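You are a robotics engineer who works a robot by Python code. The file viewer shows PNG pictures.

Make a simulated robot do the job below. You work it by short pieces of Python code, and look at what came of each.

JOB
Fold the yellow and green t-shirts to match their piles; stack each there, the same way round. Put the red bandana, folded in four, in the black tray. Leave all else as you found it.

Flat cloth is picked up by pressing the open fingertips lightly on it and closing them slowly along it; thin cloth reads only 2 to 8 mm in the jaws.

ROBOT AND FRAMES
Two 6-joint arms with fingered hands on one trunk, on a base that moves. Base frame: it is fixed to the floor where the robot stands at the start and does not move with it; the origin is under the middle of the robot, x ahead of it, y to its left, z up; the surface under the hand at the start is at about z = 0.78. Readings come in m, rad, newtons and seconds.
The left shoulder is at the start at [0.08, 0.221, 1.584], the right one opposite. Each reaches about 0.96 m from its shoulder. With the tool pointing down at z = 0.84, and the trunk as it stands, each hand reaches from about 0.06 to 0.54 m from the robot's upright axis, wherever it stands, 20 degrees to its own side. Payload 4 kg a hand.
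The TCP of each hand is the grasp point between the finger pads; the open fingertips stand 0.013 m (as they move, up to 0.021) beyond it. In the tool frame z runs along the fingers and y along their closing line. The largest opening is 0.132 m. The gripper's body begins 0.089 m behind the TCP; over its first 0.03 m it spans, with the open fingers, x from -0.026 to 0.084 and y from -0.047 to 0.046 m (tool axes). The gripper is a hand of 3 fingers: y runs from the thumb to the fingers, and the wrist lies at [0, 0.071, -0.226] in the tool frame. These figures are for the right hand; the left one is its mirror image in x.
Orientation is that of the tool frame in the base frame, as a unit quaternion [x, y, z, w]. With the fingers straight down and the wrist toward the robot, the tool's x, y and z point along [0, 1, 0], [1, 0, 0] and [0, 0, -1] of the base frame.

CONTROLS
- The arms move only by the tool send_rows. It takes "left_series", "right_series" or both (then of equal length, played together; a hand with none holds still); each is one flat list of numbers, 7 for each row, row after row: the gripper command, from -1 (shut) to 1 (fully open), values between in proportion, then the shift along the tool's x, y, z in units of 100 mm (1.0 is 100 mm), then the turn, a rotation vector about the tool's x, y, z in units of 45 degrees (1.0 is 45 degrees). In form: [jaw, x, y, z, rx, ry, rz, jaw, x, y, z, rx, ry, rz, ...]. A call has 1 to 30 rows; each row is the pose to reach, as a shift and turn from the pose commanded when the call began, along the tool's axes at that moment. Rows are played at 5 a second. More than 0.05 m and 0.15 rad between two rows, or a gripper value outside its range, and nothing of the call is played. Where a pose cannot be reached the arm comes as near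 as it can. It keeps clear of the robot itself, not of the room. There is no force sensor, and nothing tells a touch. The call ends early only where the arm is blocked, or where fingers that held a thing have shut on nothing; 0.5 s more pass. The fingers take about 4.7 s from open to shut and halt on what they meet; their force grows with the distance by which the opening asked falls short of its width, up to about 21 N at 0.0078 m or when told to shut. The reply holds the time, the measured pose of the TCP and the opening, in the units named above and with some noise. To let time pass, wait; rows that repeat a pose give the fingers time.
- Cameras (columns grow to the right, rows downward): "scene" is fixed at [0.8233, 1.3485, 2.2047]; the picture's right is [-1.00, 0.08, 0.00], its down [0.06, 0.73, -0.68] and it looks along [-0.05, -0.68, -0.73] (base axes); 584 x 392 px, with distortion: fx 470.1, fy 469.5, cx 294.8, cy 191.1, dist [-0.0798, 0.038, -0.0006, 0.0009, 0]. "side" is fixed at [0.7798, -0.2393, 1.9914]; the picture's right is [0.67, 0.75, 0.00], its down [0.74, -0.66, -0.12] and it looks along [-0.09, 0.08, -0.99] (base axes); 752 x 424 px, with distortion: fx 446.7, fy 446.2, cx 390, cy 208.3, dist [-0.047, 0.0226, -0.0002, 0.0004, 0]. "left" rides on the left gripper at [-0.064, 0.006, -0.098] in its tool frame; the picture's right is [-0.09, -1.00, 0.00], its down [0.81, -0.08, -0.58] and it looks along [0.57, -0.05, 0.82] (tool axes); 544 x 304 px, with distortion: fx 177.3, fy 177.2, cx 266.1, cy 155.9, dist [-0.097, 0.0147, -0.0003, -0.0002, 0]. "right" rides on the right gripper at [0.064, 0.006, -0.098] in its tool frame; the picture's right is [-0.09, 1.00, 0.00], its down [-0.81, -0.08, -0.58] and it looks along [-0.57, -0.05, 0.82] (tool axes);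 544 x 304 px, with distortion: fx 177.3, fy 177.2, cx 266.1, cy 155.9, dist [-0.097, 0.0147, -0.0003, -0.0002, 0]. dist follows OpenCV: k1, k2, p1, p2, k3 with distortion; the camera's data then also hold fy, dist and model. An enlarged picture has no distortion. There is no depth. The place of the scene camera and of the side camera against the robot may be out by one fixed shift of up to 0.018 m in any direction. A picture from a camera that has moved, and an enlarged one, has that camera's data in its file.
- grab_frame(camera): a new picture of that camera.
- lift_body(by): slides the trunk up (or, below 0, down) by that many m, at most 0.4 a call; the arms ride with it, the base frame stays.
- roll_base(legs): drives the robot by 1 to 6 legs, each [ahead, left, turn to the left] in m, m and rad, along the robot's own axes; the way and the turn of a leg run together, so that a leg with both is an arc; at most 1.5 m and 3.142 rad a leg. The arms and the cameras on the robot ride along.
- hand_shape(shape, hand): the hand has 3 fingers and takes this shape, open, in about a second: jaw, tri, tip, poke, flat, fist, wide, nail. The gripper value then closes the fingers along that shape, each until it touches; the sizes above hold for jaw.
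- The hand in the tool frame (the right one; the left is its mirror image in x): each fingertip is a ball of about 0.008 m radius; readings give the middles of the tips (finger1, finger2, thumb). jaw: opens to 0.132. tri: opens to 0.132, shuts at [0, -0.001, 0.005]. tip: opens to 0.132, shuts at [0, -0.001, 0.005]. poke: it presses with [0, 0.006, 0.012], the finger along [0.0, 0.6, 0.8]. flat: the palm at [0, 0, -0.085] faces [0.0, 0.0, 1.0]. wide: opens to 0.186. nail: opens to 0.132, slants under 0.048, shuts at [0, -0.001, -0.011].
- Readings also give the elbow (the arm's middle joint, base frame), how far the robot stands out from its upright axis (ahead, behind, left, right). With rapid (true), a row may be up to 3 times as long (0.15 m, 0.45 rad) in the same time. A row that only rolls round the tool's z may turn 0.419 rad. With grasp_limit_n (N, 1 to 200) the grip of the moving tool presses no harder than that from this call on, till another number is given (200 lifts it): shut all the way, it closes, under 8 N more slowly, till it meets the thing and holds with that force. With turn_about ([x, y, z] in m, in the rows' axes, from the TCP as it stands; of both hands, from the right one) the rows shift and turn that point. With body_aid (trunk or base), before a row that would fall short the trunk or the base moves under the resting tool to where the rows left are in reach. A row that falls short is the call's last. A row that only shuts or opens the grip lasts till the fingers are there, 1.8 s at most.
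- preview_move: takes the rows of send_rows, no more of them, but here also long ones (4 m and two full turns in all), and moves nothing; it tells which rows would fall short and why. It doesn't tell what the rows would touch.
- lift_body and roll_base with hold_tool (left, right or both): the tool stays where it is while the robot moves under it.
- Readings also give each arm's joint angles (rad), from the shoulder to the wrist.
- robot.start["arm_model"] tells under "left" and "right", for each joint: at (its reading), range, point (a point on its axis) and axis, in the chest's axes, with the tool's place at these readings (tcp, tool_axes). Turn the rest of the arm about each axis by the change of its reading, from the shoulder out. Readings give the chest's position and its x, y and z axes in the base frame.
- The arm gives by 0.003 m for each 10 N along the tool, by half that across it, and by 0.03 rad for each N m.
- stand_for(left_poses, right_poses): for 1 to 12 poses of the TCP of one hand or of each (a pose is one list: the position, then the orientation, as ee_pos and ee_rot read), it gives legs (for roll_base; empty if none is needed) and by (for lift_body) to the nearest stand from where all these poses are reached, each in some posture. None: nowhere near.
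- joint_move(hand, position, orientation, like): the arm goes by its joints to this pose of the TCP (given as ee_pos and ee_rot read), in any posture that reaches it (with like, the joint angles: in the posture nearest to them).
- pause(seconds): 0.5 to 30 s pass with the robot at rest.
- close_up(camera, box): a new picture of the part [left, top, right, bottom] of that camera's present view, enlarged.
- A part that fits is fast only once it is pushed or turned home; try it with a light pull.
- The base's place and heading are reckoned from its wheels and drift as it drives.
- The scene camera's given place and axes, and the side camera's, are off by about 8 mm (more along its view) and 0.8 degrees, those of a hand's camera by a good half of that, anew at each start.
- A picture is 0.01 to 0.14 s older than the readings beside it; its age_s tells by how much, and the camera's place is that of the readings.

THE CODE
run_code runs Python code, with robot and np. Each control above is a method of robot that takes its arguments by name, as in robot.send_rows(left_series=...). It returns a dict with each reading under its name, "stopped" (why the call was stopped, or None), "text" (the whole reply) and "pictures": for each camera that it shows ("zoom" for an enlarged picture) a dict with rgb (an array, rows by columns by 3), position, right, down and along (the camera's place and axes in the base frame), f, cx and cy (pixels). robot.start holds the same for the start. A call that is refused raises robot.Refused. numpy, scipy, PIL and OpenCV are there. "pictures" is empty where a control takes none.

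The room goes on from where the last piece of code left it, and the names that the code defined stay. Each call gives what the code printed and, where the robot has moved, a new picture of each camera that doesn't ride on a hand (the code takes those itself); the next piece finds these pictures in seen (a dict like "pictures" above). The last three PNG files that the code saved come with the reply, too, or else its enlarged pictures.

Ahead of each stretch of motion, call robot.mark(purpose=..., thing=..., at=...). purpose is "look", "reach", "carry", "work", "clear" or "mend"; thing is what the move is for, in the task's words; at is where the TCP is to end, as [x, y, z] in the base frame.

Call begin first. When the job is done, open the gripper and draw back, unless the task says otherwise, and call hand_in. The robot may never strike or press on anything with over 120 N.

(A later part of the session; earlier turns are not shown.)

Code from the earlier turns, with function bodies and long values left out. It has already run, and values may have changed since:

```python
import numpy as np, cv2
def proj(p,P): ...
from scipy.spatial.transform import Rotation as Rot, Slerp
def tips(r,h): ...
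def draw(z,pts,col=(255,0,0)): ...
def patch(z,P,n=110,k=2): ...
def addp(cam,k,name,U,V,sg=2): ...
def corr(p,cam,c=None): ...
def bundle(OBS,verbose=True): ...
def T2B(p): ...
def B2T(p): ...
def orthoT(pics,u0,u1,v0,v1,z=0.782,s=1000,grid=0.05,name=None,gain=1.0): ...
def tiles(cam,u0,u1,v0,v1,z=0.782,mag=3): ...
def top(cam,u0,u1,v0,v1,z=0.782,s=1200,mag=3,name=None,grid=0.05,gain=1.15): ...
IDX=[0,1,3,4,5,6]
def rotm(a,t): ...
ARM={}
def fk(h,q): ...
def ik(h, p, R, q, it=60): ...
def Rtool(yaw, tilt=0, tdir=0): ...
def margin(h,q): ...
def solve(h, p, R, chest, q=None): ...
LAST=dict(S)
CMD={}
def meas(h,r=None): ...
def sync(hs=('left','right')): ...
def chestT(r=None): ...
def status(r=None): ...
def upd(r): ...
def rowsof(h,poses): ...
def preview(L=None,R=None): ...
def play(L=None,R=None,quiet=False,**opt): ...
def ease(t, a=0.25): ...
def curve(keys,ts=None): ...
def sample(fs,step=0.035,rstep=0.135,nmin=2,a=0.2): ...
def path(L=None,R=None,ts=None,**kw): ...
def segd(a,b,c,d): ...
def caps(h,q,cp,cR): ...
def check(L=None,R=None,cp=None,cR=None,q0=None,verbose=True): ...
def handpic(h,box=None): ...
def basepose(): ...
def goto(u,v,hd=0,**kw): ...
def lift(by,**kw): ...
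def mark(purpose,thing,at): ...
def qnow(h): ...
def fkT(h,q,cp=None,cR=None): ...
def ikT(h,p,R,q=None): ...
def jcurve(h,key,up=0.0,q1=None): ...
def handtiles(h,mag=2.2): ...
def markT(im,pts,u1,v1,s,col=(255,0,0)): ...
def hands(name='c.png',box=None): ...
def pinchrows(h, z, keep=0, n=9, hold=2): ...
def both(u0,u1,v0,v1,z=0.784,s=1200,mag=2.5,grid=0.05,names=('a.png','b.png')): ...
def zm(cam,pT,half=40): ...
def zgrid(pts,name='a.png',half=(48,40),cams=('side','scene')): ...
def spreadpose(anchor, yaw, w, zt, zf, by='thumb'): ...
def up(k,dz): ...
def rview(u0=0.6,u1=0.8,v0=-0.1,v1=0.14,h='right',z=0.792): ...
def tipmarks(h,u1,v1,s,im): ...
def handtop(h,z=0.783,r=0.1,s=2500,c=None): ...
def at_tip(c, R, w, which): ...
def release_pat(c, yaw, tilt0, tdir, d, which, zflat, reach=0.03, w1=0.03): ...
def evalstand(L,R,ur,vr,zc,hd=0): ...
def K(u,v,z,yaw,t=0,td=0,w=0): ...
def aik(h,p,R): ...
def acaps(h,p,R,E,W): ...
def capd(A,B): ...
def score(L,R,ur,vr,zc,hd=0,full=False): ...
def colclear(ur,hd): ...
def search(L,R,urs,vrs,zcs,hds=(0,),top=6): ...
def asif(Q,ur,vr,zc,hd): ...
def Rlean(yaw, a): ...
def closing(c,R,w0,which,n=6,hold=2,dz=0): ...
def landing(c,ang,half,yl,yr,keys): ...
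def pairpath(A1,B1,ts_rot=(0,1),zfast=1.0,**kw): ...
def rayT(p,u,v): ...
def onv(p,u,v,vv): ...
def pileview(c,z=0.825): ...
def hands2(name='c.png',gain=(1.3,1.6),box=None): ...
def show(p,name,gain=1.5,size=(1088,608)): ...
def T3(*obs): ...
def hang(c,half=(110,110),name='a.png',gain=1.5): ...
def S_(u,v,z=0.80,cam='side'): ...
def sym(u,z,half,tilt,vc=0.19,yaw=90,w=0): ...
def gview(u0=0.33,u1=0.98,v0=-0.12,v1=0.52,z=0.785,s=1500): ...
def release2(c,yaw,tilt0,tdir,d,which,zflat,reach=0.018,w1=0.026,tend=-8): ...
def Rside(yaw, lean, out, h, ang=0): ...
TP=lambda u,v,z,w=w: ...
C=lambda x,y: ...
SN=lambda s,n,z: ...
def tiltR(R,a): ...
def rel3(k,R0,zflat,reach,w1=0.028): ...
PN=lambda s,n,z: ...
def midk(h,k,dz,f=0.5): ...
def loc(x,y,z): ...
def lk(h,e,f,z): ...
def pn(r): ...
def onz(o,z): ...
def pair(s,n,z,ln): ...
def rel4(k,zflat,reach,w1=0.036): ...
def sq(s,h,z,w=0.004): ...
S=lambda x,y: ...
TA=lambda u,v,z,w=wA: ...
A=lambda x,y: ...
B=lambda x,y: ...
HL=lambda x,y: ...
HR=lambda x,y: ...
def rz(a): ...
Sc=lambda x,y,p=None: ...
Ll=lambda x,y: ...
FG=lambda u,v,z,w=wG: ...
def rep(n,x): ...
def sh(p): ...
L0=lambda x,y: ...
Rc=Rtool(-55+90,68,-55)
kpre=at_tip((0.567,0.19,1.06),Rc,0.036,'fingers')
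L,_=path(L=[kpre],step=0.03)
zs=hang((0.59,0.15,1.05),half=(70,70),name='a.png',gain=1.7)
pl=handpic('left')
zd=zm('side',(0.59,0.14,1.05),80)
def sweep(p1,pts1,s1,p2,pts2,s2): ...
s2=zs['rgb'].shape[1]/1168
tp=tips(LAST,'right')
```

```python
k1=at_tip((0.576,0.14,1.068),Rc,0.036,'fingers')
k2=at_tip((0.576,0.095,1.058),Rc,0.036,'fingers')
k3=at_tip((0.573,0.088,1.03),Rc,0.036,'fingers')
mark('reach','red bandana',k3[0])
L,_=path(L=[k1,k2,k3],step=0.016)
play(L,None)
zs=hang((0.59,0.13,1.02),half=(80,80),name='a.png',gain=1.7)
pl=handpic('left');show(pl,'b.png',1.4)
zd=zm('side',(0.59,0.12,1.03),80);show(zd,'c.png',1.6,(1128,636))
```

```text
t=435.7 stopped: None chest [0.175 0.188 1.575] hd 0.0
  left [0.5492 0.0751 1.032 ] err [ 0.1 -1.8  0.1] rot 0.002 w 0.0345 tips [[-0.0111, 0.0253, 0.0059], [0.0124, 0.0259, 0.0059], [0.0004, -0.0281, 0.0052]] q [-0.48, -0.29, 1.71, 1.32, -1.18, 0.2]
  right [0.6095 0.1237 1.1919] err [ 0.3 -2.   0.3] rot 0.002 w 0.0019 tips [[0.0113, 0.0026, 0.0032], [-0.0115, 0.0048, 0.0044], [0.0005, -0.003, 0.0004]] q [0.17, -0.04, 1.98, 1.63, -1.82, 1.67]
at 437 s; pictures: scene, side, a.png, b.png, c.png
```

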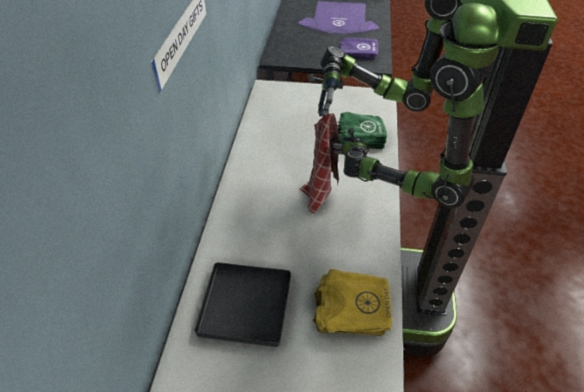

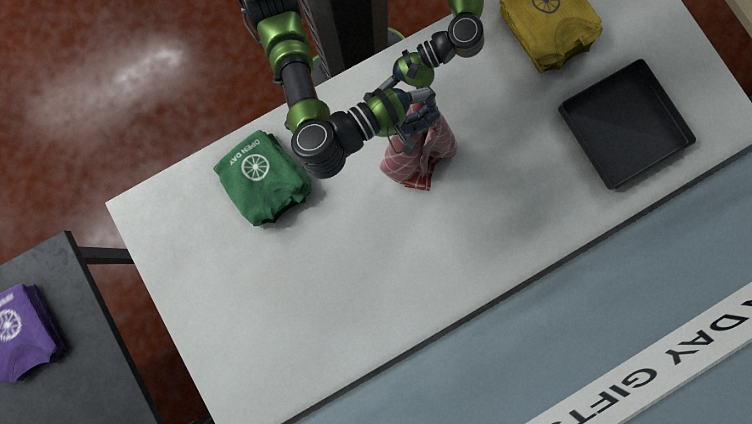

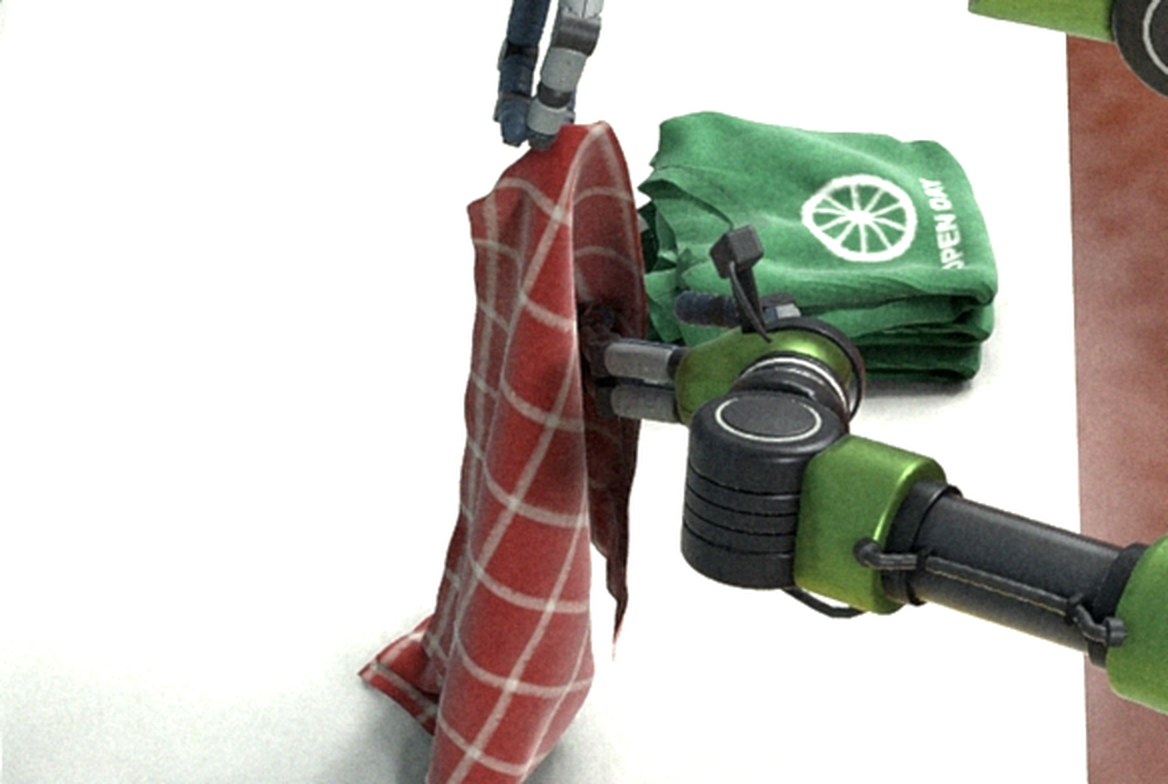

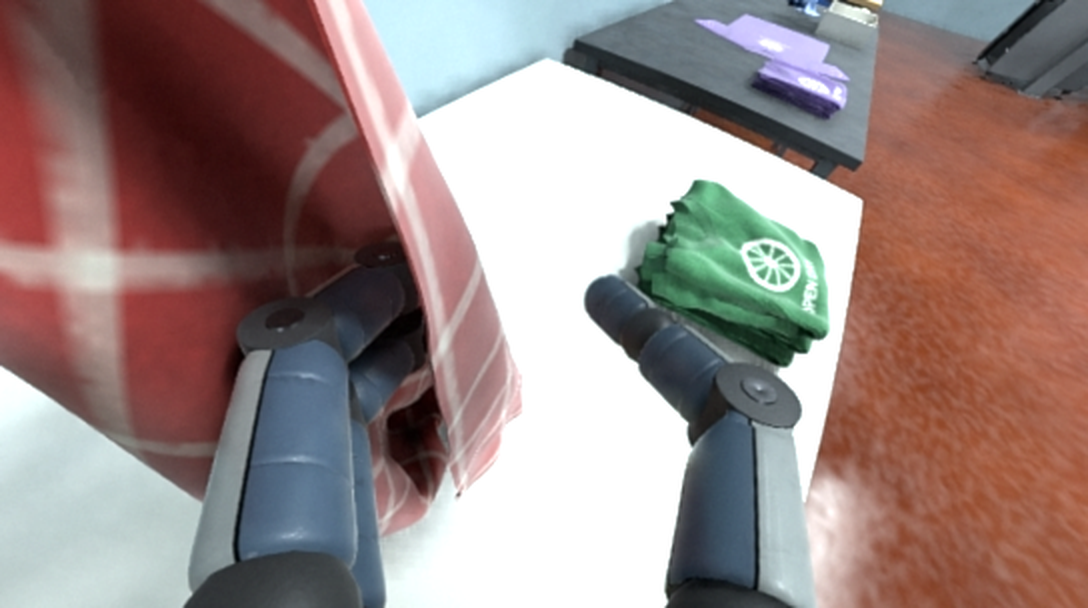

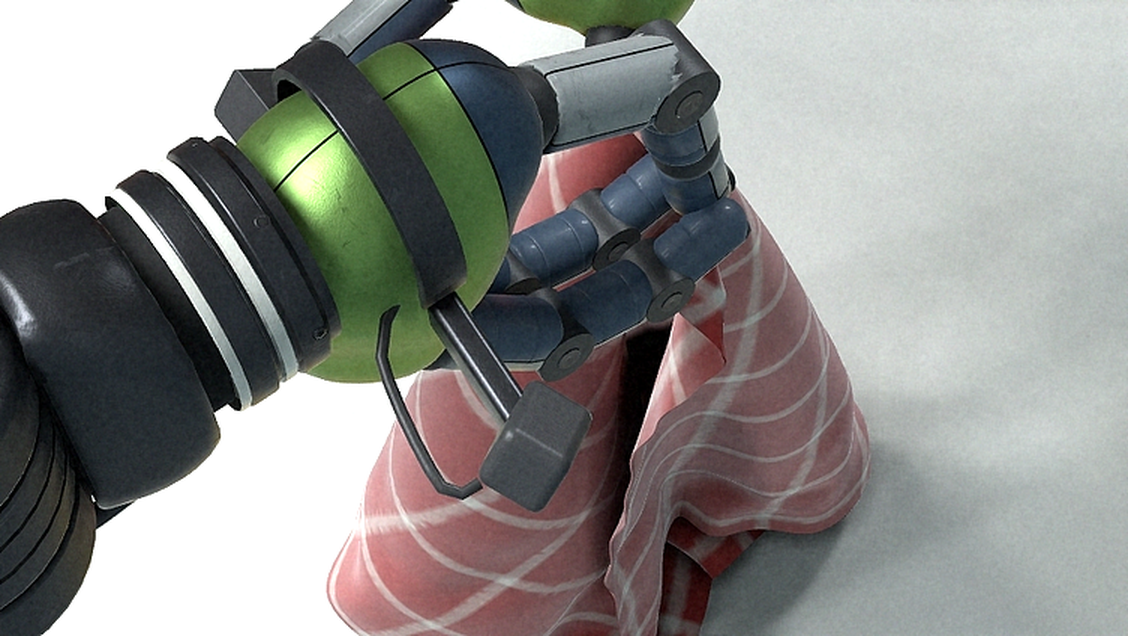

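```python
s2=zs['rgb'].shape[1]/1168
tp=tips(LAST,'left');print(np.array(proj(zs,tp[2]))/s2)
print('A',T3((pl,458/2,497/2),(zs,(614+24)*s2,(657-9)*s2)))
print('fold bottom',T3((pl,521/2,412/2),(zs,(622+24)*s2,(545-9)*s2)))
for (x,y) in [(458,497),(497,455),(521,412),(432,350),(395,220)]:
    o,d=rayT(pl,x/2,y/2)
    print((x,y),[ (o+d*(z-o[2])/d[2]).round(3).tolist() for z in (0.83,0.84,0.85,0.86)])
print('edge');sweep(pl,[(395,220),(420,310),(435,380),(450,450)],0.5,zs,[(645+24,270-9),(644+24,350-9),(636+24,450-9),(628+24,540-9),(624+24,610-9),(614+24,657-9)],s2)
```

```text
[707.48351417 298.11837808]
A (array([0.5504, 0.1312, 0.8349]), [0.0015, 0.0015])
fold bottom (array([0.5518, 0.0541, 0.8491]), [0.0013, 0.0013])
(458, 497) [[0.552, 0.131, 0.83], [0.551, 0.131, 0.84], [0.55, 0.131, 0.85], [0.549, 0.131, 0.86]]
(497, 455) [[0.549, 0.089, 0.83], [0.548, 0.09, 0.84], [0.547, 0.091, 0.85], [0.546, 0.093, 0.86]]
(521, 412) [[0.556, 0.048, 0.83], [0.554, 0.051, 0.84], [0.553, 0.054, 0.85], [0.552, 0.057, 0.86]]
(432, 350) [[0.656, 0.054, 0.83], [0.651, 0.057, 0.84], [0.646, 0.059, 0.85], [0.642, 0.062, 0.86]]
(395, 220) [[0.813, -0.038, 0.83], [0.803, -0.032, 0.84], [0.793, -0.027, 0.85], [0.783, -0.021, 0.86]]
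edge
(395, 220) (array([0.5502, 0.1111, 1.0926]), 0.0002, (668, 269))
(420, 310) (array([0.549 , 0.1124, 1.0713]), 0.0, (668, 303))
(435, 380) (array([0.5474, 0.1154, 1.0445]), 0.0001, (667, 346))
(450, 450) (array([0.5469, 0.1206, 0.9821]), 0.0001, (659, 441))
at 437 s; pictures: none, as the robot has not moved
```

```python
k4=at_tip((0.566,0.094,0.95),Rc,0.036,'fingers')
cA=np.array([0.556,0.103,0.866])
k5=at_tip(cA,Rc,0.030,'fingers')
mark('reach','red bandana',k5[0])
L,_=path(L=[k4,k5],step=0.02)
play(L,None)
zs=hang((0.58,0.13,0.92),half=(80,80),name='a.png',gain=1.7)
pl=handpic('left');show(pl,'b.png',1.4)
zd=zm('side',(0.56,0.12,0.88),80);show(zd,'c.png',1.6,(1128,636))
```

```text
t=439.5 stopped: None chest [0.175 0.188 1.575] hd 0.0
  left [0.5348 0.0923 0.8682] err [ 0.3 -1.3  0.3] rot 0.002 w 0.0286 tips [[-0.0123, 0.023, 0.0047], [0.0117, 0.0229, 0.0047], [-0.0007, -0.0238, 0.005]] q [-0.44, -0.1, 0.99, 1.54, -1.14, -0.38]
  right [0.6093 0.1236 1.1919] err [ 0.2 -2.2  0.3] rot 0.002 w 0.0019 tips [[0.0113, 0.0026, 0.0032], [-0.0115, 0.0048, 0.0044], [0.0005, -0.003, 0.0004]] q [0.17, -0.04, 1.98, 1.63, -1.82, 1.67]
at 440 s; pictures: scene, side, a.png, b.png, c.png
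```

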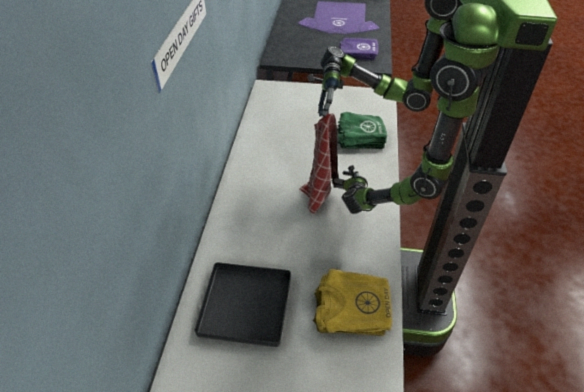

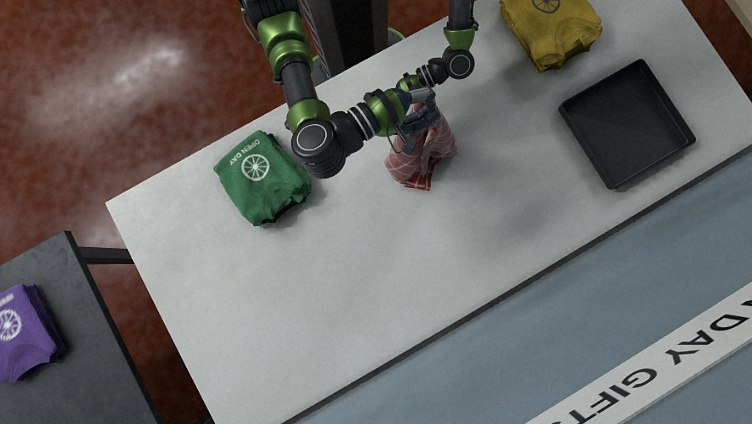

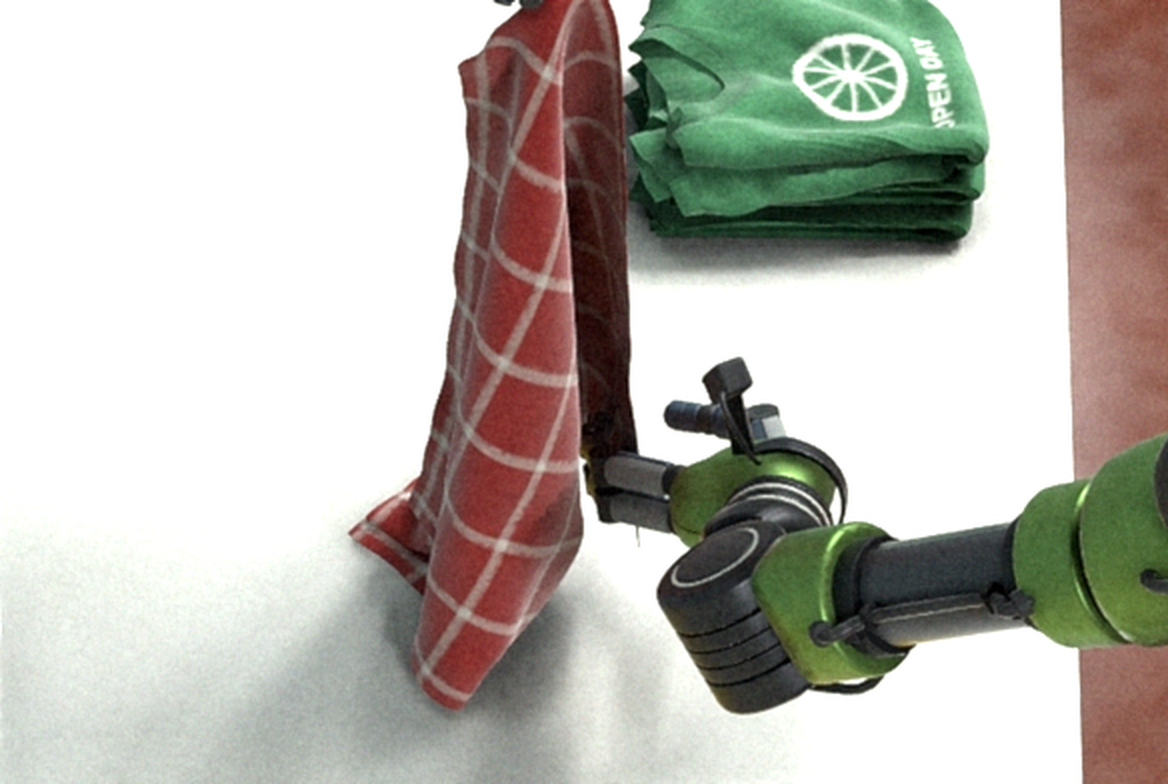

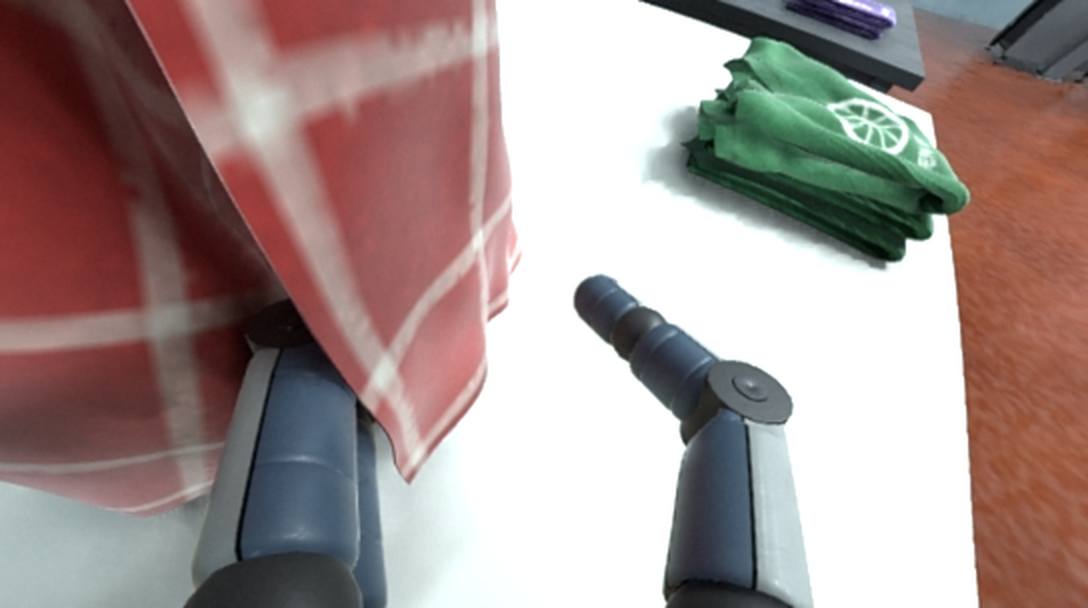

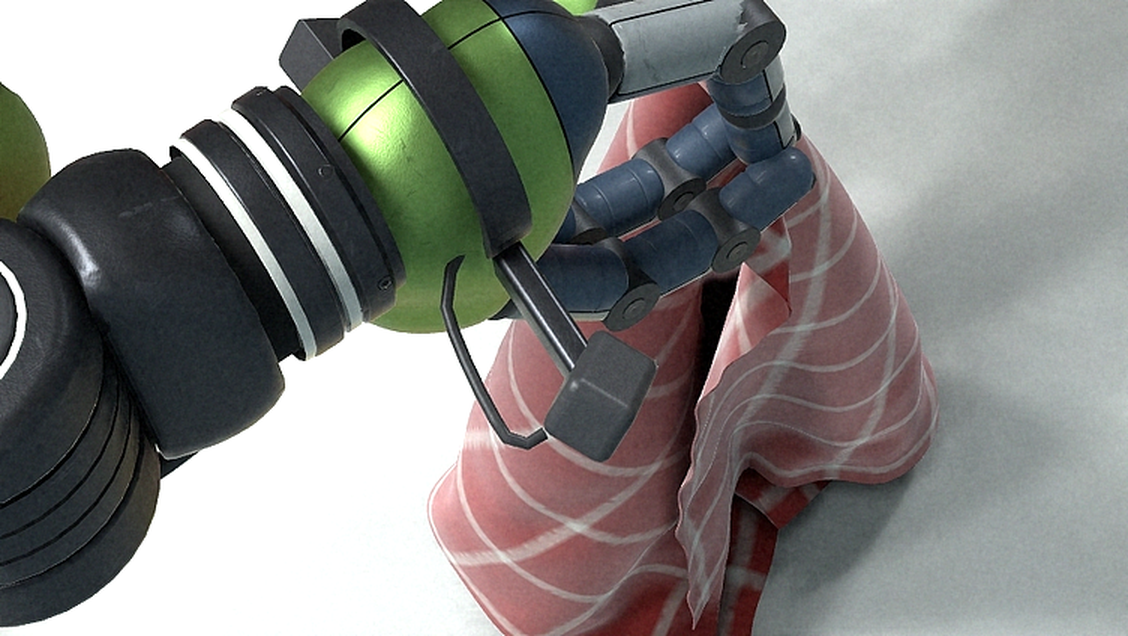

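```python
s2=zs['rgb'].shape[1]/1168
tp=tips(LAST,'left');print(np.array(proj(zs,tp[2]))/s2,[B2T(x).round(3) for x in tp])
print('A',T3((pl,410/2,482/2),(zs,(638+24)*s2,(546-9)*s2)))
for (x,y) in [(410,482),(412,462),(378,380),(260,110),(487,372),(480,240),(485,40)]:
    o,d=rayT(pl,x/2,y/2)
    print((x,y),[ (o+d*(u-o[0])/d[0]).round(3).tolist() for u in (0.535,0.54,0.545)])
```

```text
[693.53852647 402.27229811] [array([0.559, 0.098, 0.878]), array([0.554, 0.105, 0.856]), array([0.518, 0.075, 0.867])]
A (array([0.5298, 0.1551, 0.8384]), [0.0009, 0.0009])
(410, 482) [[0.535, 0.156, 0.821], [0.54, 0.157, 0.801], [0.545, 0.158, 0.781]]
(412, 462) [[0.535, 0.15, 0.838], [0.54, 0.15, 0.82], [0.545, 0.15, 0.802]]
(378, 380) [[0.535, 0.143, 0.897], [0.54, 0.142, 0.887], [0.545, 0.141, 0.878]]
(260, 110) [[0.535, 0.138, 0.949], [0.54, 0.137, 0.947], [0.545, 0.135, 0.945]]
(487, 372) [[0.535, 0.111, 0.844], [0.54, 0.106, 0.827], [0.545, 0.101, 0.81]]
(480, 240) [[0.535, 0.111, 0.912], [0.54, 0.106, 0.904], [0.545, 0.101, 0.897]]
(485, 40) [[0.535, 0.109, 0.947], [0.54, 0.103, 0.945], [0.545, 0.098, 0.942]]
at 440 s; pictures: none, as the robot has not moved
```

```python
cA=np.array([0.546,0.125,0.867])
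k6=at_tip(cA,Rc,0.022,'fingers')
mark('reach','red bandana',at_tip(cA,Rc,0,'fingers')[0])
L,_=path(L=[k6],step=0.009,nmin=3)
L=L+closing(cA,Rc,0.022,'fingers',n=5,hold=3)
play(L,None)
zs=hang((0.58,0.13,0.92),half=(80,80),name='a.png',gain=1.7)
pl=handpic('left');show(pl,'b.png',1.4)
```

```text
t=442.5 stopped: None chest [0.175 0.188 1.575] hd 0.0
  left [0.5358 0.1225 0.869 ] err [-0.1 -1.2  0.1] rot 0.002 w 0.0 tips [[-0.0121, 0.0054, 0.0052], [0.0122, 0.0049, 0.0059], [-0.0001, -0.005, 0.0048]] q [-0.32, -0.13, 1.02, 1.46, -1.23, -0.38]
  right [0.6095 0.1236 1.1918] err [ 0.4 -2.1  0.2] rot 0.002 w 0.0019 tips [[0.0113, 0.0026, 0.0032], [-0.0115, 0.0048, 0.0044], [0.0005, -0.003, 0.0004]] q [0.17, -0.04, 1.98, 1.63, -1.82, 1.67]
at 443 s; pictures: scene, side, a.png, b.png
```

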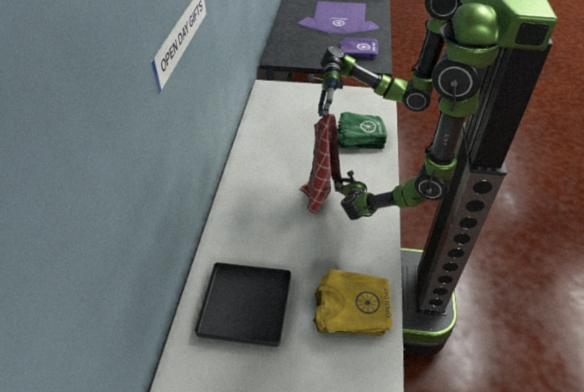

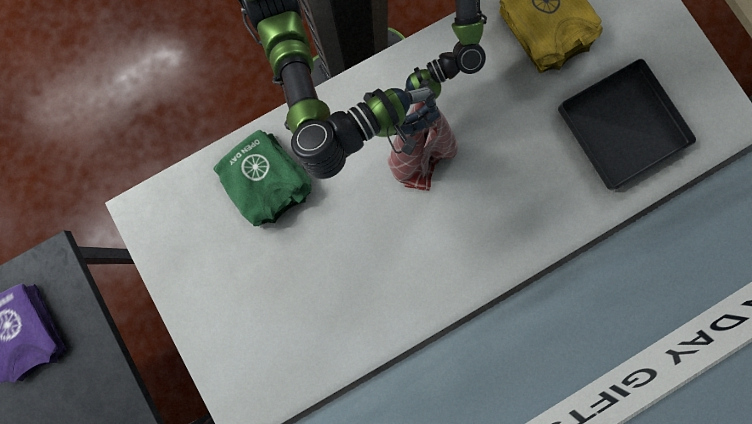

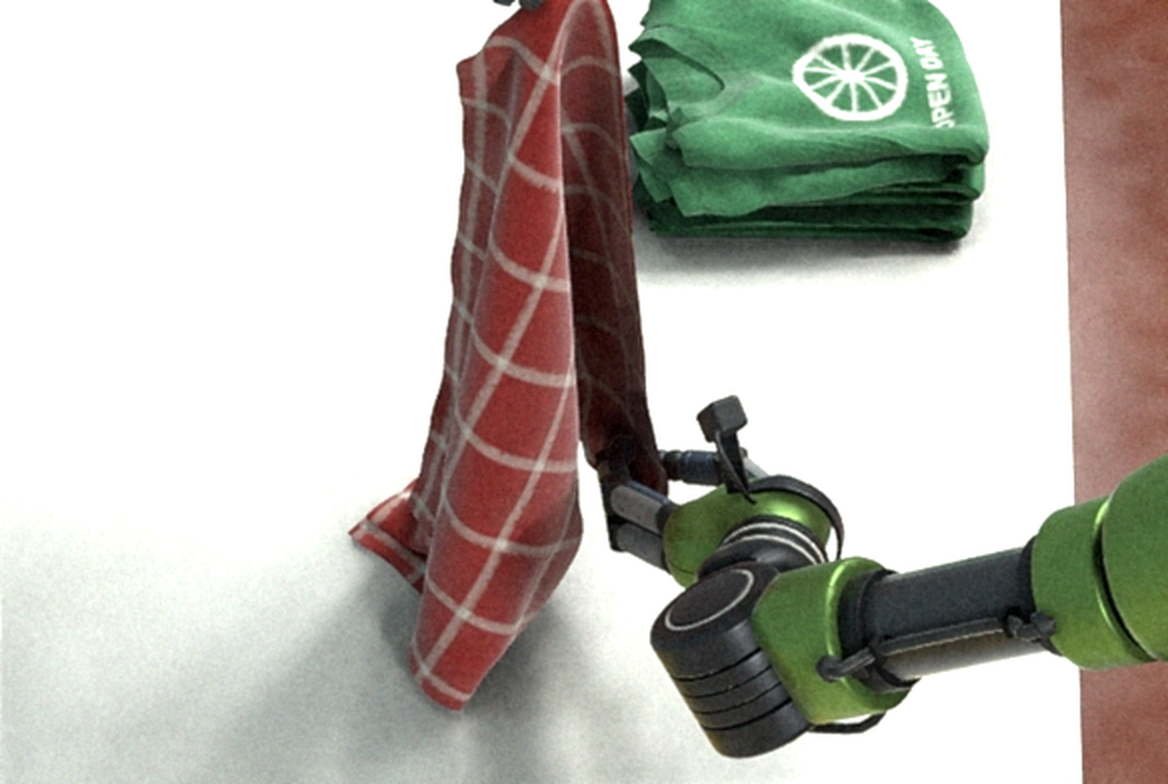

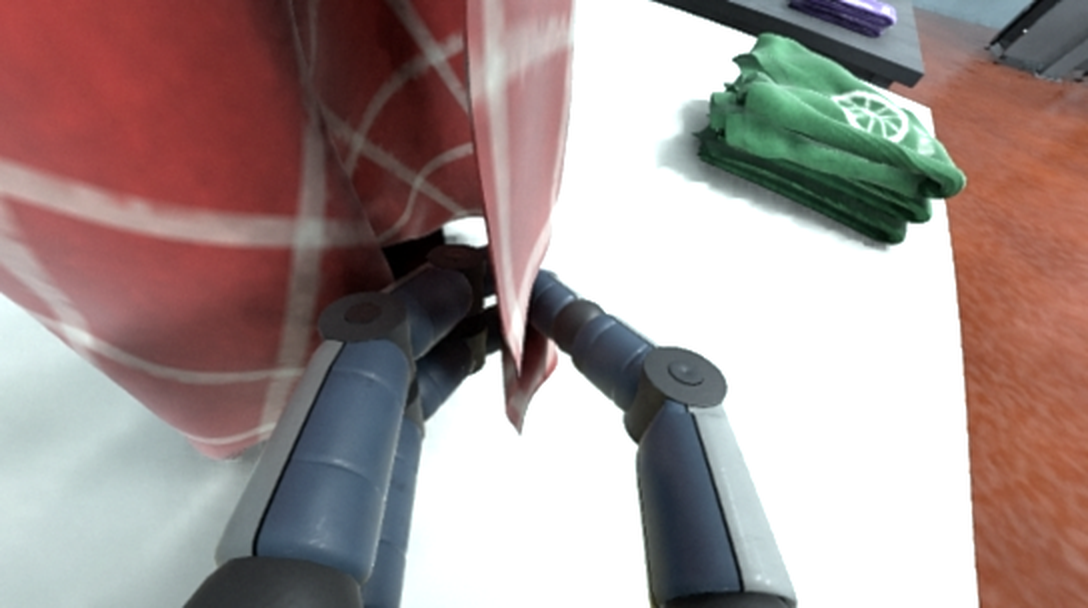

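```python
R0r=CMD['right'][1].copy();print(R0r.round(3))
cp,cR=chestT()
def ikq(h,p,R,q0=None,cp_=None):
    q0=np.array(LAST[h+'_joint angles'])[IDX] if q0 is None else q0
    c=cp if cp_ is None else cp_
    q,e=ik(h,np.array(p)-c,R,q0);m=margin(h,q);return q,e,m.min(),m.argmin()
for p in [(0.55,0.025,1.2),(0.62,0.025,1.2),(0.7,0.025,1.0),(0.8,0.025,0.9),(0.55,0.025,0.8),(0.5,0.025,0.8)]:
    s=''
    q0=None
    for a in (0,-20,-40,-60,-80):
        q,e,m,j=ikq('right',p,rz(a)@R0r,q0);q0=q;s+=' | %d e%.3f m%.2f j%d'%(a,e,m,j)
    print(p,s)
```

```text
[[ 0.96   0.257  0.11 ]
 [ 0.086 -0.646  0.759]
 [ 0.266 -0.719 -0.642]]
(0.55, 0.025, 1.2)  | 0 e0.043 m0.00 j4 | -20 e0.000 m0.13 j4 | -40 e0.000 m0.19 j2 | -60 e0.000 m0.08 j2 | -80 e0.016 m0.00 j5
(0.62, 0.025, 1.2)  | 0 e0.014 m0.00 j4 | -20 e0.000 m0.24 j4 | -40 e0.000 m0.31 j2 | -60 e0.000 m0.18 j2 | -80 e0.000 m0.14 j2
(0.7, 0.025, 1.0)  | 0 e0.000 m0.04 j4 | -20 e0.000 m0.34 j4 | -40 e0.000 m0.72 j4 | -60 e0.000 m0.88 j1 | -80 e0.000 m0.36 j3
(0.8, 0.025, 0.9)  | 0 e0.094 m0.13 j4 | -20 e0.041 m0.40 j2 | -40 e0.000 m0.40 j2 | -60 e0.000 m0.78 j3 | -80 e0.000 m0.07 j3
(0.55, 0.025, 0.8)  | 0 e0.039 m0.09 j4 | -20 e0.011 m0.00 j2 | -40 e1.270 m0.00 j1 | -60 e1.251 m0.00 j1 | -80 e1.183 m0.00 j1
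(0.5, 0.025, 0.8)  | 0 e0.020 m0.07 j4 | -20 e0.000 m0.24 j4 | -40 e0.000 m0.36 j4 | -60 e0.000 m0.61 j4 | -80 e0.207 m0.00 j3
at 443 s; pictures: none, as the robot has not moved
```

```python
pl0,Rl0,_=CMD['left'];pr0=CMD['right'][0].copy();pl0=pl0.copy()
d0=pl0-pr0;r0=np.linalg.norm(d0);print(r0)
pr1=np.array([0.60,0.025,1.205]);Rl1=Rtool(0,45,0);Rr1=rz(-55)@R0r
sl=Slerp([0,1],Rot.from_matrix([Rl0,Rl1]))
def fR(t): return (pr0+(pr1-pr0)*t,rz(-55*t)@R0r,0.0)
def fL(t):
    th=np.pi/2*t;a=d0[0]*(1-t**2);r=r0+(0.325-r0)*min(1,3*t);rr=np.sqrt(r*r-a*a)
    return (fR(t)[0]+np.array([a,rr*np.sin(th)+d0[1]*(1-t),-rr*np.cos(th)]),sl(t).as_matrix(),0.0)
L,R=sample([fL,fR],step=0.03,rstep=0.1)
check(L,R);print(preview(L,R));print(L[-1][0],len(L))
```

```text
0.3309280596840065
n 22 {'left': 'err 0.1127 marg 0.00@(17, 4) dq 0.11', 'right': 'err 0.0002 marg 0.16@(21, 2) dq 0.05'} arms 0.204 zmin 0.865 umax 0.684
left hand would fall short: row 18, 19, 20, 21, 22 (row 18: joint 5 at its end (1 is at the shoulder); short by 0.018 m and 0.035 rad; no clear posture reaches the last pose from here; it does with the base -0.318 m ahead and -0.318 to the left; it does with the tool turned by [0.175, -0.419, 0.262] rad about the base axes; with body_aid the robot looks for a place from which the rows are in reach)
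right hand would fall short: row 17, 18, 19, 20, 21, 22 (row 17: the arm would meet the robot's body; short by 0.005 m and 0.052 rad; the last pose is in reach with the trunk moved by -0.5 m; with body_aid the robot looks for a place from which the rows are in reach)
left fingertips at the last pose, as now bent (base frame): [[0.665, 0.202, 1.205], [0.669, 0.226, 1.205], [0.66, 0.216, 1.199]]
right fingertips at the last pose, as now bent (base frame): [[0.599, -0.113, 1.205], [0.587, -0.094, 1.195], [0.594, -0.101, 1.207]]
[0.6   0.35  1.205] 22
at 443 s; pictures: scene, side
```

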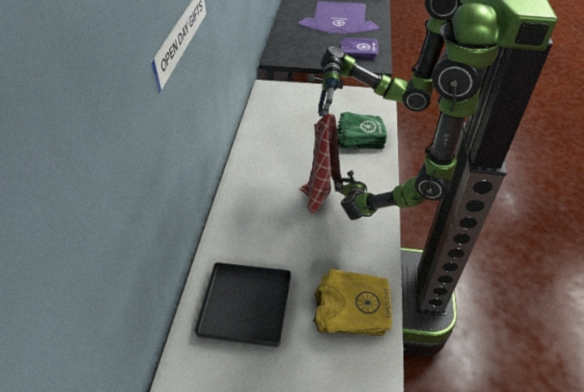

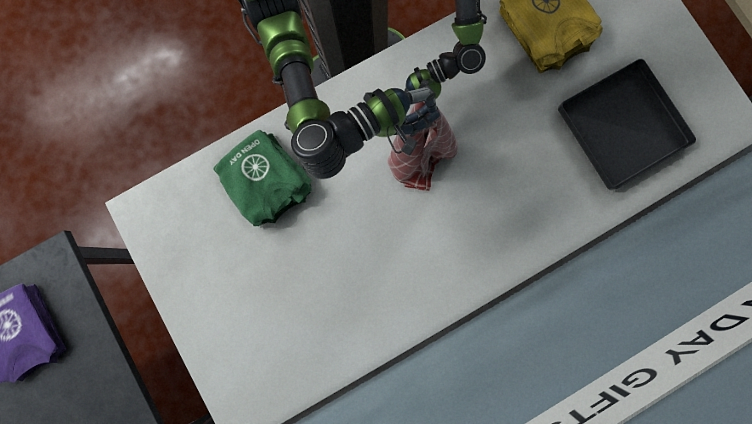

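```python
cp,_=chestT()
for u in (0.60,0.63,0.66):
  for z in (1.17,1.2):
    s=''
    for a in (-25,-35,-45,-55):
        d=score(None,[(np.array([u,0.025,z]),rz(a)@R0r,0)],cp[0],cp[1],cp[2])[0];s+=' R%d %.2f'%(a,d)
    for yaw,t,td in ((0,60,0),(0,70,0),(0,80,0),(-20,70,-20),(20,60,-20),(40,55,-25),(60,50,-30)):
        d=score([(np.array([u,0.35,z]),Rtool(yaw,t,td),0)],None,cp[0],cp[1],cp[2])[0];s+=' L%s %.2f'%((yaw,t,td),d)
    print(u,z,s)
```

```text
0.6 1.17  R-25 0.11 R-35 -0.04 R-45 -0.17 R-55 -0.18 L(0, 60, 0) -0.08 L(0, 70, 0) -0.07 L(0, 80, 0) -0.04 L(-20, 70, -20) -0.07 L(20, 60, -20) -0.06 L(40, 55, -25) -0.02 L(60, 50, -30) 0.00
0.6 1.2  R-25 0.07 R-35 -0.02 R-45 -0.15 R-55 -0.17 L(0, 60, 0) -0.12 L(0, 70, 0) -0.11 L(0, 80, 0) -0.08 L(-20, 70, -20) -0.11 L(20, 60, -20) -0.09 L(40, 55, -25) -0.06 L(60, 50, -30) -0.03
0.63 1.17  R-25 0.14 R-35 0.07 R-45 -0.06 R-55 -0.11 L(0, 60, 0) -0.05 L(0, 70, 0) -0.05 L(0, 80, 0) -0.02 L(-20, 70, -20) -0.04 L(20, 60, -20) -0.02 L(40, 55, -25) 0.01 L(60, 50, -30) 0.04
0.63 1.2  R-25 0.10 R-35 0.06 R-45 -0.04 R-55 -0.10 L(0, 60, 0) -0.09 L(0, 70, 0) -0.08 L(0, 80, 0) -0.06 L(-20, 70, -20) -0.08 L(20, 60, -20) -0.06 L(40, 55, -25) -0.02 L(60, 50, -30) 0.00
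0.66 1.17  R-25 0.18 R-35 0.13 R-45 0.05 R-55 -0.04 L(0, 60, 0) -0.02 L(0, 70, 0) -0.02 L(0, 80, 0) 0.01 L(-20, 70, -20) -0.01 L(20, 60, -20) 0.01 L(40, 55, -25) 0.04 L(60, 50, -30) 0.07
0.66 1.2  R-25 0.14 R-35 0.09 R-45 0.05 R-55 -0.02 L(0, 60, 0) -0.05 L(0, 70, 0) -0.05 L(0, 80, 0) -0.03 L(-20, 70, -20) -0.05 L(20, 60, -20) -0.02 L(40, 55, -25) 0.01 L(60, 50, -30) 0.04
at 443 s; pictures: none, as the robot has not moved
```

```python
print(ARM['left']['rng'].round(2))
for u in (0.62,0.66,0.70):
  for yaw,t,td in ((0,45,0),(0,60,0),(0,75,0),(35,68,-55),(60,50,-30),(90,50,-30),(70,60,-20),(45,70,-45),(20,75,-30)):
    d=score([(np.array([u,0.35,1.19]),Rtool(yaw,t,td),0)],None,cp[0],cp[1],cp[2],full=True)[0][0]
    print(u,(yaw,t,td),d)
```

```text
[[-1.87  1.87]
 [-1.15  2.16]
 [ 0.03  2.57]
 [-2.86  2.86]
 [-2.01  2.01]
 [-3.    3.  ]]
0.62 (0, 45, 0) (-0.21, [-0.23, -0.14, 2.44, -0.02, -2.22, 0.22])
0.62 (0, 60, 0) (-0.09, [-0.28, -0.34, 2.49, -0.1, -1.81, 0.25])
0.62 (0, 75, 0) (-0.07, [-0.35, -0.52, 2.45, -0.2, -1.36, 0.33])
0.62 (35, 68, -55) (-0.19, [0.46, -0.09, 1.99, 1.45, -2.2, 0.46])
0.62 (60, 50, -30) (0.0, [0.33, -0.23, 2.31, 1.15, -1.9, 0.9])
0.62 (90, 50, -30) (0.01, [0.37, -0.32, 2.3, 1.32, -1.61, 1.23])
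0.62 (70, 60, -20) (-0.06, [0.33, -0.4, 2.34, 1.16, -1.6, 0.74])
0.62 (45, 70, -45) (-0.03, [0.48, -0.2, 2.07, 1.42, -2.04, 0.45])
0.62 (20, 75, -30) (-0.04, [0.39, -0.37, 2.29, 0.96, -1.77, -0.11])
0.66 (0, 45, 0) (-0.21, [-0.2, -0.03, 2.33, -0.02, -2.22, 0.19])
0.66 (0, 60, 0) (-0.04, [-0.24, -0.23, 2.4, -0.08, -1.83, 0.21])
0.66 (0, 75, 0) (-0.03, [-0.28, -0.4, 2.38, -0.16, -1.39, 0.27])
0.66 (35, 68, -55) (-0.15, [0.41, 0.01, 1.89, 1.43, -2.16, 0.46])
0.66 (60, 50, -30) (0.05, [0.29, -0.13, 2.21, 1.14, -1.87, 0.93])
0.66 (90, 50, -30) (0.05, [0.32, -0.22, 2.21, 1.3, -1.57, 1.26])
0.66 (70, 60, -20) (0.03, [0.28, -0.29, 2.26, 1.14, -1.57, 0.79])
0.66 (45, 70, -45) (0.02, [0.42, -0.1, 1.98, 1.41, -1.99, 0.46])
0.66 (20, 75, -30) (0.06, [0.33, -0.26, 2.2, 0.95, -1.75, -0.06])
0.7 (0, 45, 0) (-0.19, [-0.18, 0.06, 2.22, -0.02, -2.2, 0.17])
0.7 (0, 60, 0) (0.01, [-0.21, -0.12, 2.3, -0.07, -1.84, 0.18])
0.7 (0, 75, 0) (0.01, [-0.24, -0.29, 2.3, -0.14, -1.42, 0.22])
0.7 (35, 68, -55) (-0.11, [0.37, 0.11, 1.77, 1.41, -2.12, 0.44])
0.7 (60, 50, -30) (0.1, [0.25, -0.03, 2.11, 1.13, -1.84, 0.94])
0.7 (90, 50, -30) (0.1, [0.28, -0.11, 2.11, 1.28, -1.54, 1.28])
0.7 (70, 60, -20) (0.08, [0.24, -0.18, 2.17, 1.13, -1.55, 0.82])
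0.7 (45, 70, -45) (0.06, [0.38, -0.0, 1.88, 1.4, -1.95, 0.46])
0.7 (20, 75, -30) (0.1, [0.29, -0.16, 2.11, 0.94, -1.72, -0.03])
at 443 s; pictures: none, as the robot has not moved
```

```python
pr1=np.array([0.65,0.025,1.19]);Rl1=Rtool(12,66,-15);SW=-38
sl=Slerp([0,1],Rot.from_matrix([Rl0,Rl1]))
def fR(t): return (pr0+(pr1-pr0)*t,rz(SW*t)@R0r,0.0)
L,R=sample([fL,fR],step=0.03,rstep=0.1)
w,dm,_=check(L,R);pv=preview(L,R);print(pv)
if 'every row' in str(pv):
    mark('work','red bandana',L[-1][0])
    play(L,R)
    zs=hang((0.65,0.19,1.0),half=(130,130),name='a.png',gain=1.6)
    zd=zm('side',(0.65,0.19,1.05),130);show(zd,'b.png',1.6,(1128,636))
    a,b=hands2()
```

```text
n 22 {'left': 'err 0.0001 marg 0.16@(21, 2) dq 0.09', 'right': 'err 0.0001 marg 0.20@(0, 4) dq 0.03'} arms 0.204 zmin 0.865 umax 0.684
every row is in reach
left fingertips at the last pose, as now bent (base frame): [[0.713, 0.194, 1.198], [0.718, 0.215, 1.187], [0.71, 0.202, 1.185]]
right fingertips at the last pose, as now bent (base frame): [[0.65, -0.121, 1.19], [0.633, -0.107, 1.18], [0.642, -0.111, 1.192]]
t=447.8 stopped: None chest [0.175 0.188 1.575] hd 0.0
  left [0.6498 0.3487 1.1904] err [-0.2 -1.3  0.4] rot 0.006 w 0.0 tips [[-0.0117, 0.0048, 0.006], [0.0118, 0.0038, 0.0059], [0.0, -0.0031, 0.0045]] q [0.08, -0.34, 2.41, 0.44, -1.67, 0.09]
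  right [0.6505 0.0236 1.1906] err [ 0.5 -1.4  0.6] rot 0.004 w 0.0015 tips [[0.0113, 0.0026, 0.0032], [-0.0115, 0.0048, 0.0044], [0.0002, -0.0017, -0.0003]] q [0.4, -0.25, 2.17, 1.48, -1.41, 1.66]
at 449 s; pictures: scene, side, a.png, b.png, c.png
```

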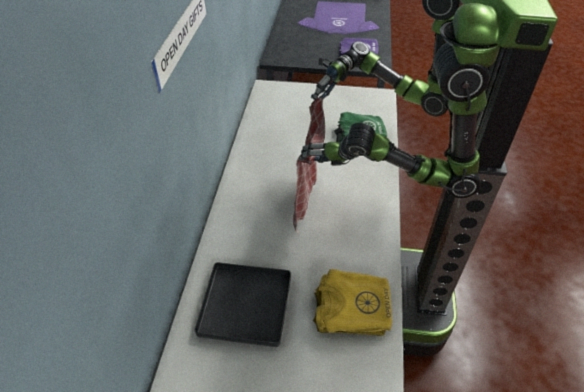

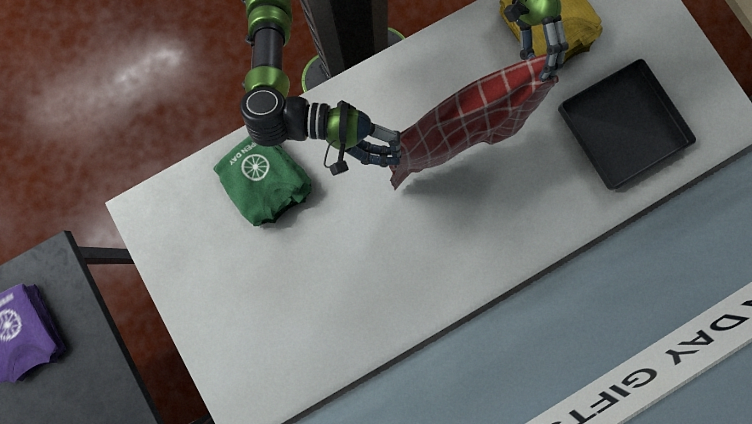

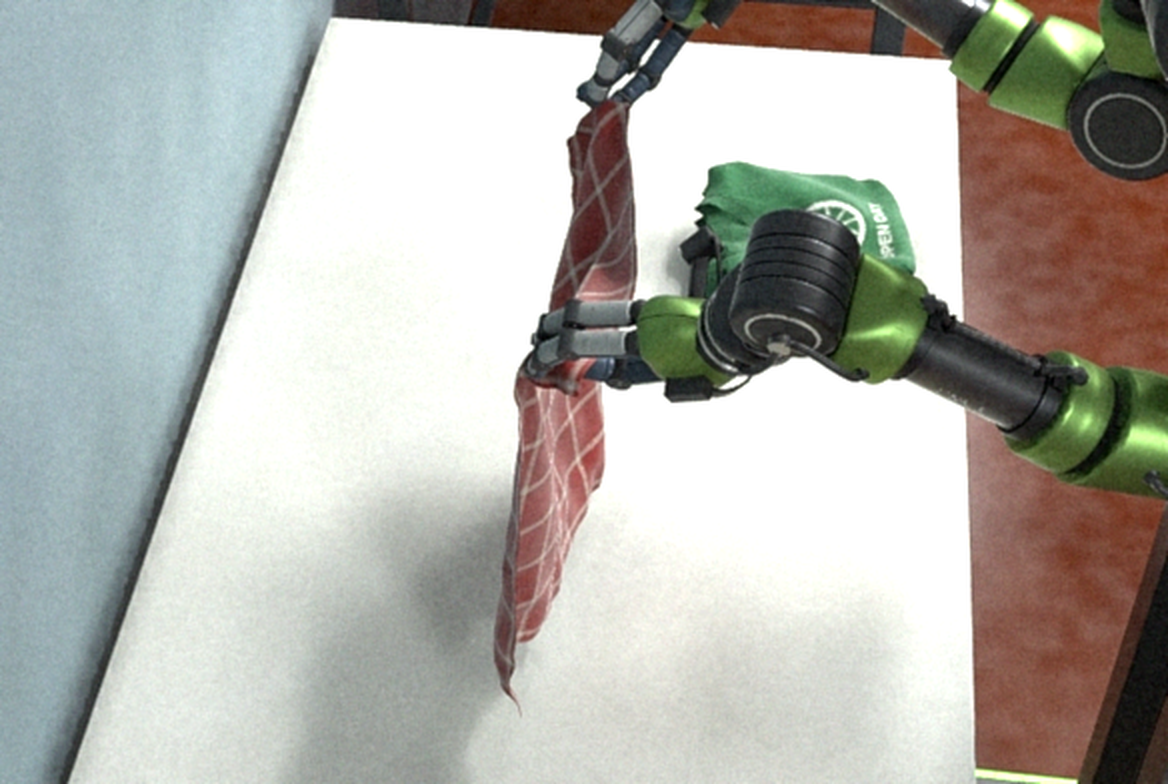

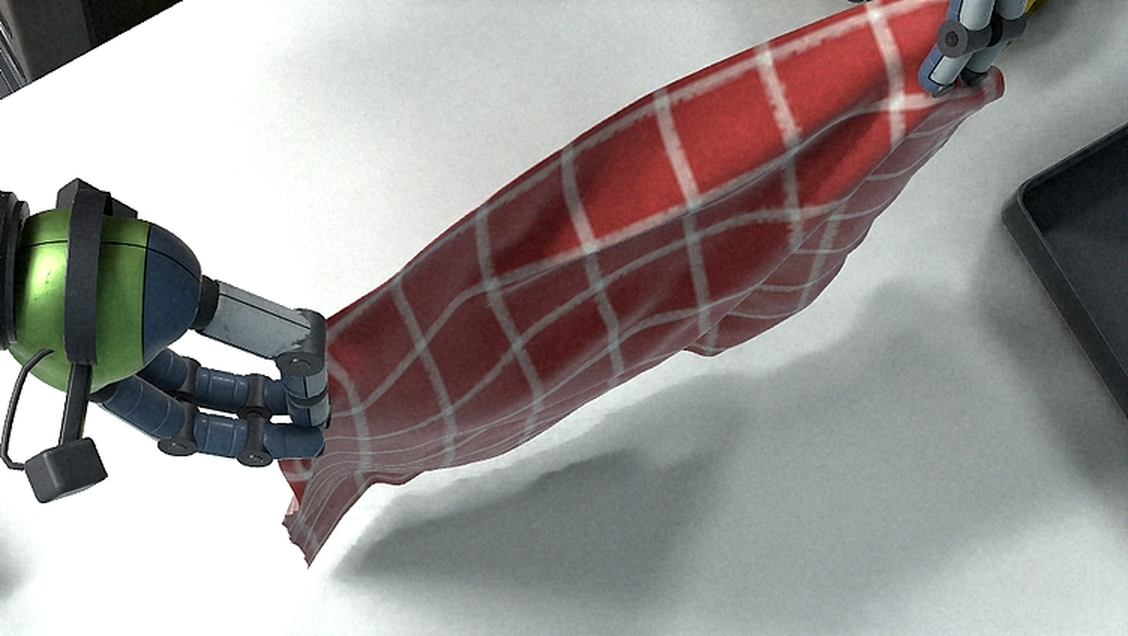

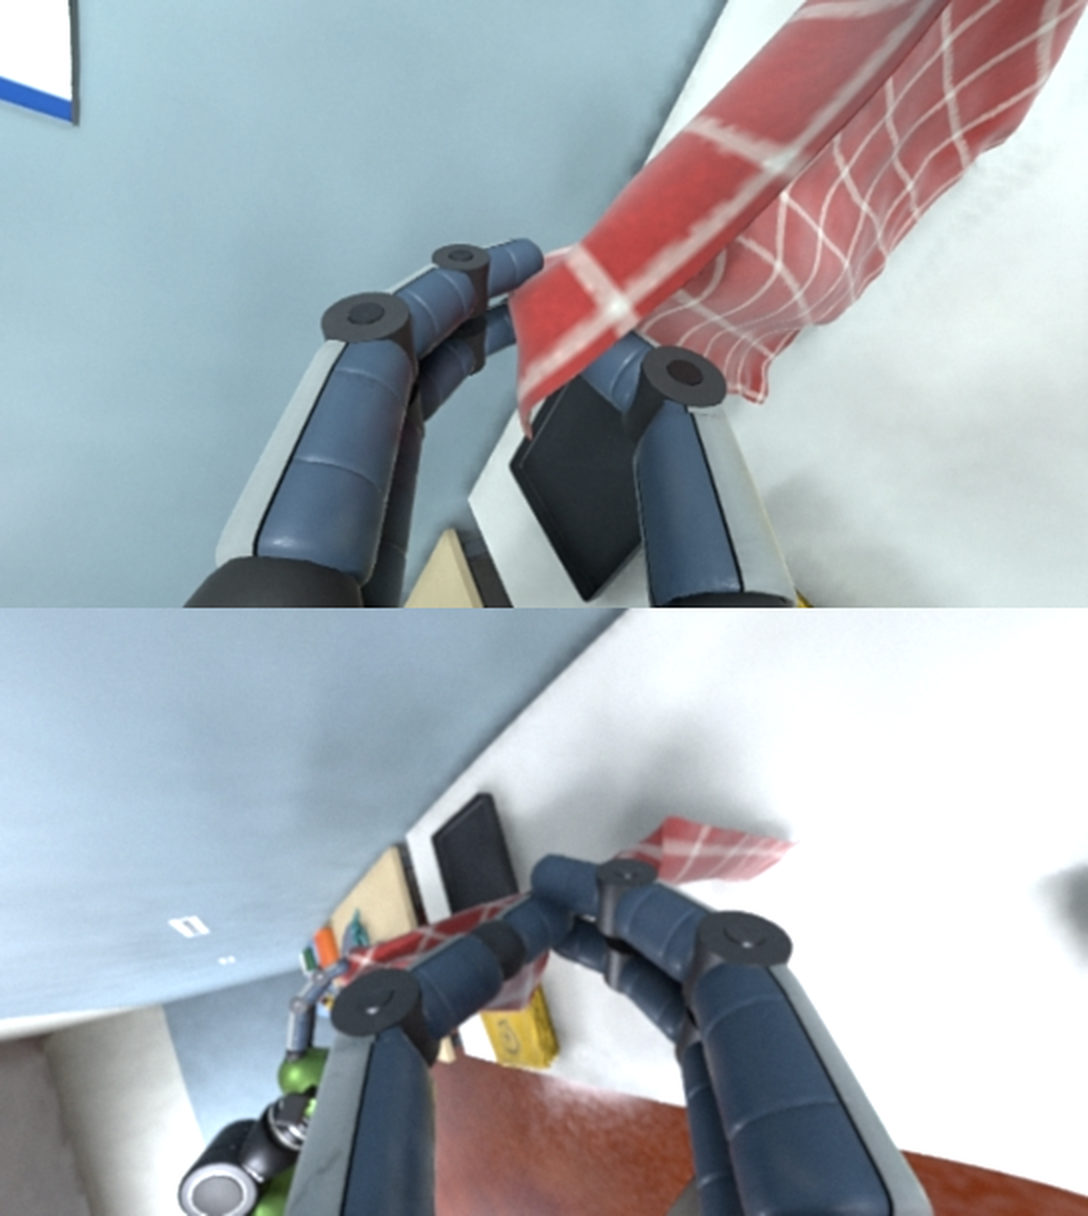

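```python
s2=zs['rgb'].shape[1]/1168;s3=zd['rgb'].shape[1]/1128
tp=tips(LAST,'right');print([np.round(np.array(proj(zs,x))/s2) for x in tp],[np.round(np.array(proj(zd,x))/s3) for x in tp])
print('C',T3((a,765/2,402/2),(zs,(521+15)*s2,(714-6)*s2)))
print('B',T3((b,795/2,237/2),(zd,308*s3,567*s3)))
o,d=rayT(zd,308*s3,567*s3);print([(o+d*(z-o[2])/d[2]).round(3) for z in (0.78,0.8,0.82)])
o,d=rayT(zd,712*s3,355*s3);print([(o+d*(z-o[2])/d[2]).round(3) for z in (0.78,0.8,0.82)])
z2=zm('side',(0.65,0.03,1.15),45);show(z2,'a.png',1.8,(1128,636))
z3=zm('scene',(0.65,0.03,1.15),40);show(z3,'b.png',1.8,(1168,784))
```

```text
[array([597.,  87.]), array([617., 105.]), array([608.,  91.])] [array([281., 443.]), array([283., 399.]), array([284., 414.])]
C (array([0.6605, 0.401 , 0.8317]), [0.0027, 0.0027])
B (array([0.6511, 0.0499, 0.6664]), [0.0013, 0.0013])
[array([0.665, 0.038, 0.78 ]), array([0.668, 0.036, 0.8  ]), array([0.67 , 0.035, 0.82 ])]
[array([0.675, 0.339, 0.78 ]), array([0.678, 0.333, 0.8  ]), array([0.68 , 0.326, 0.82 ])]
at 451 s; pictures: a.png, b.png
```

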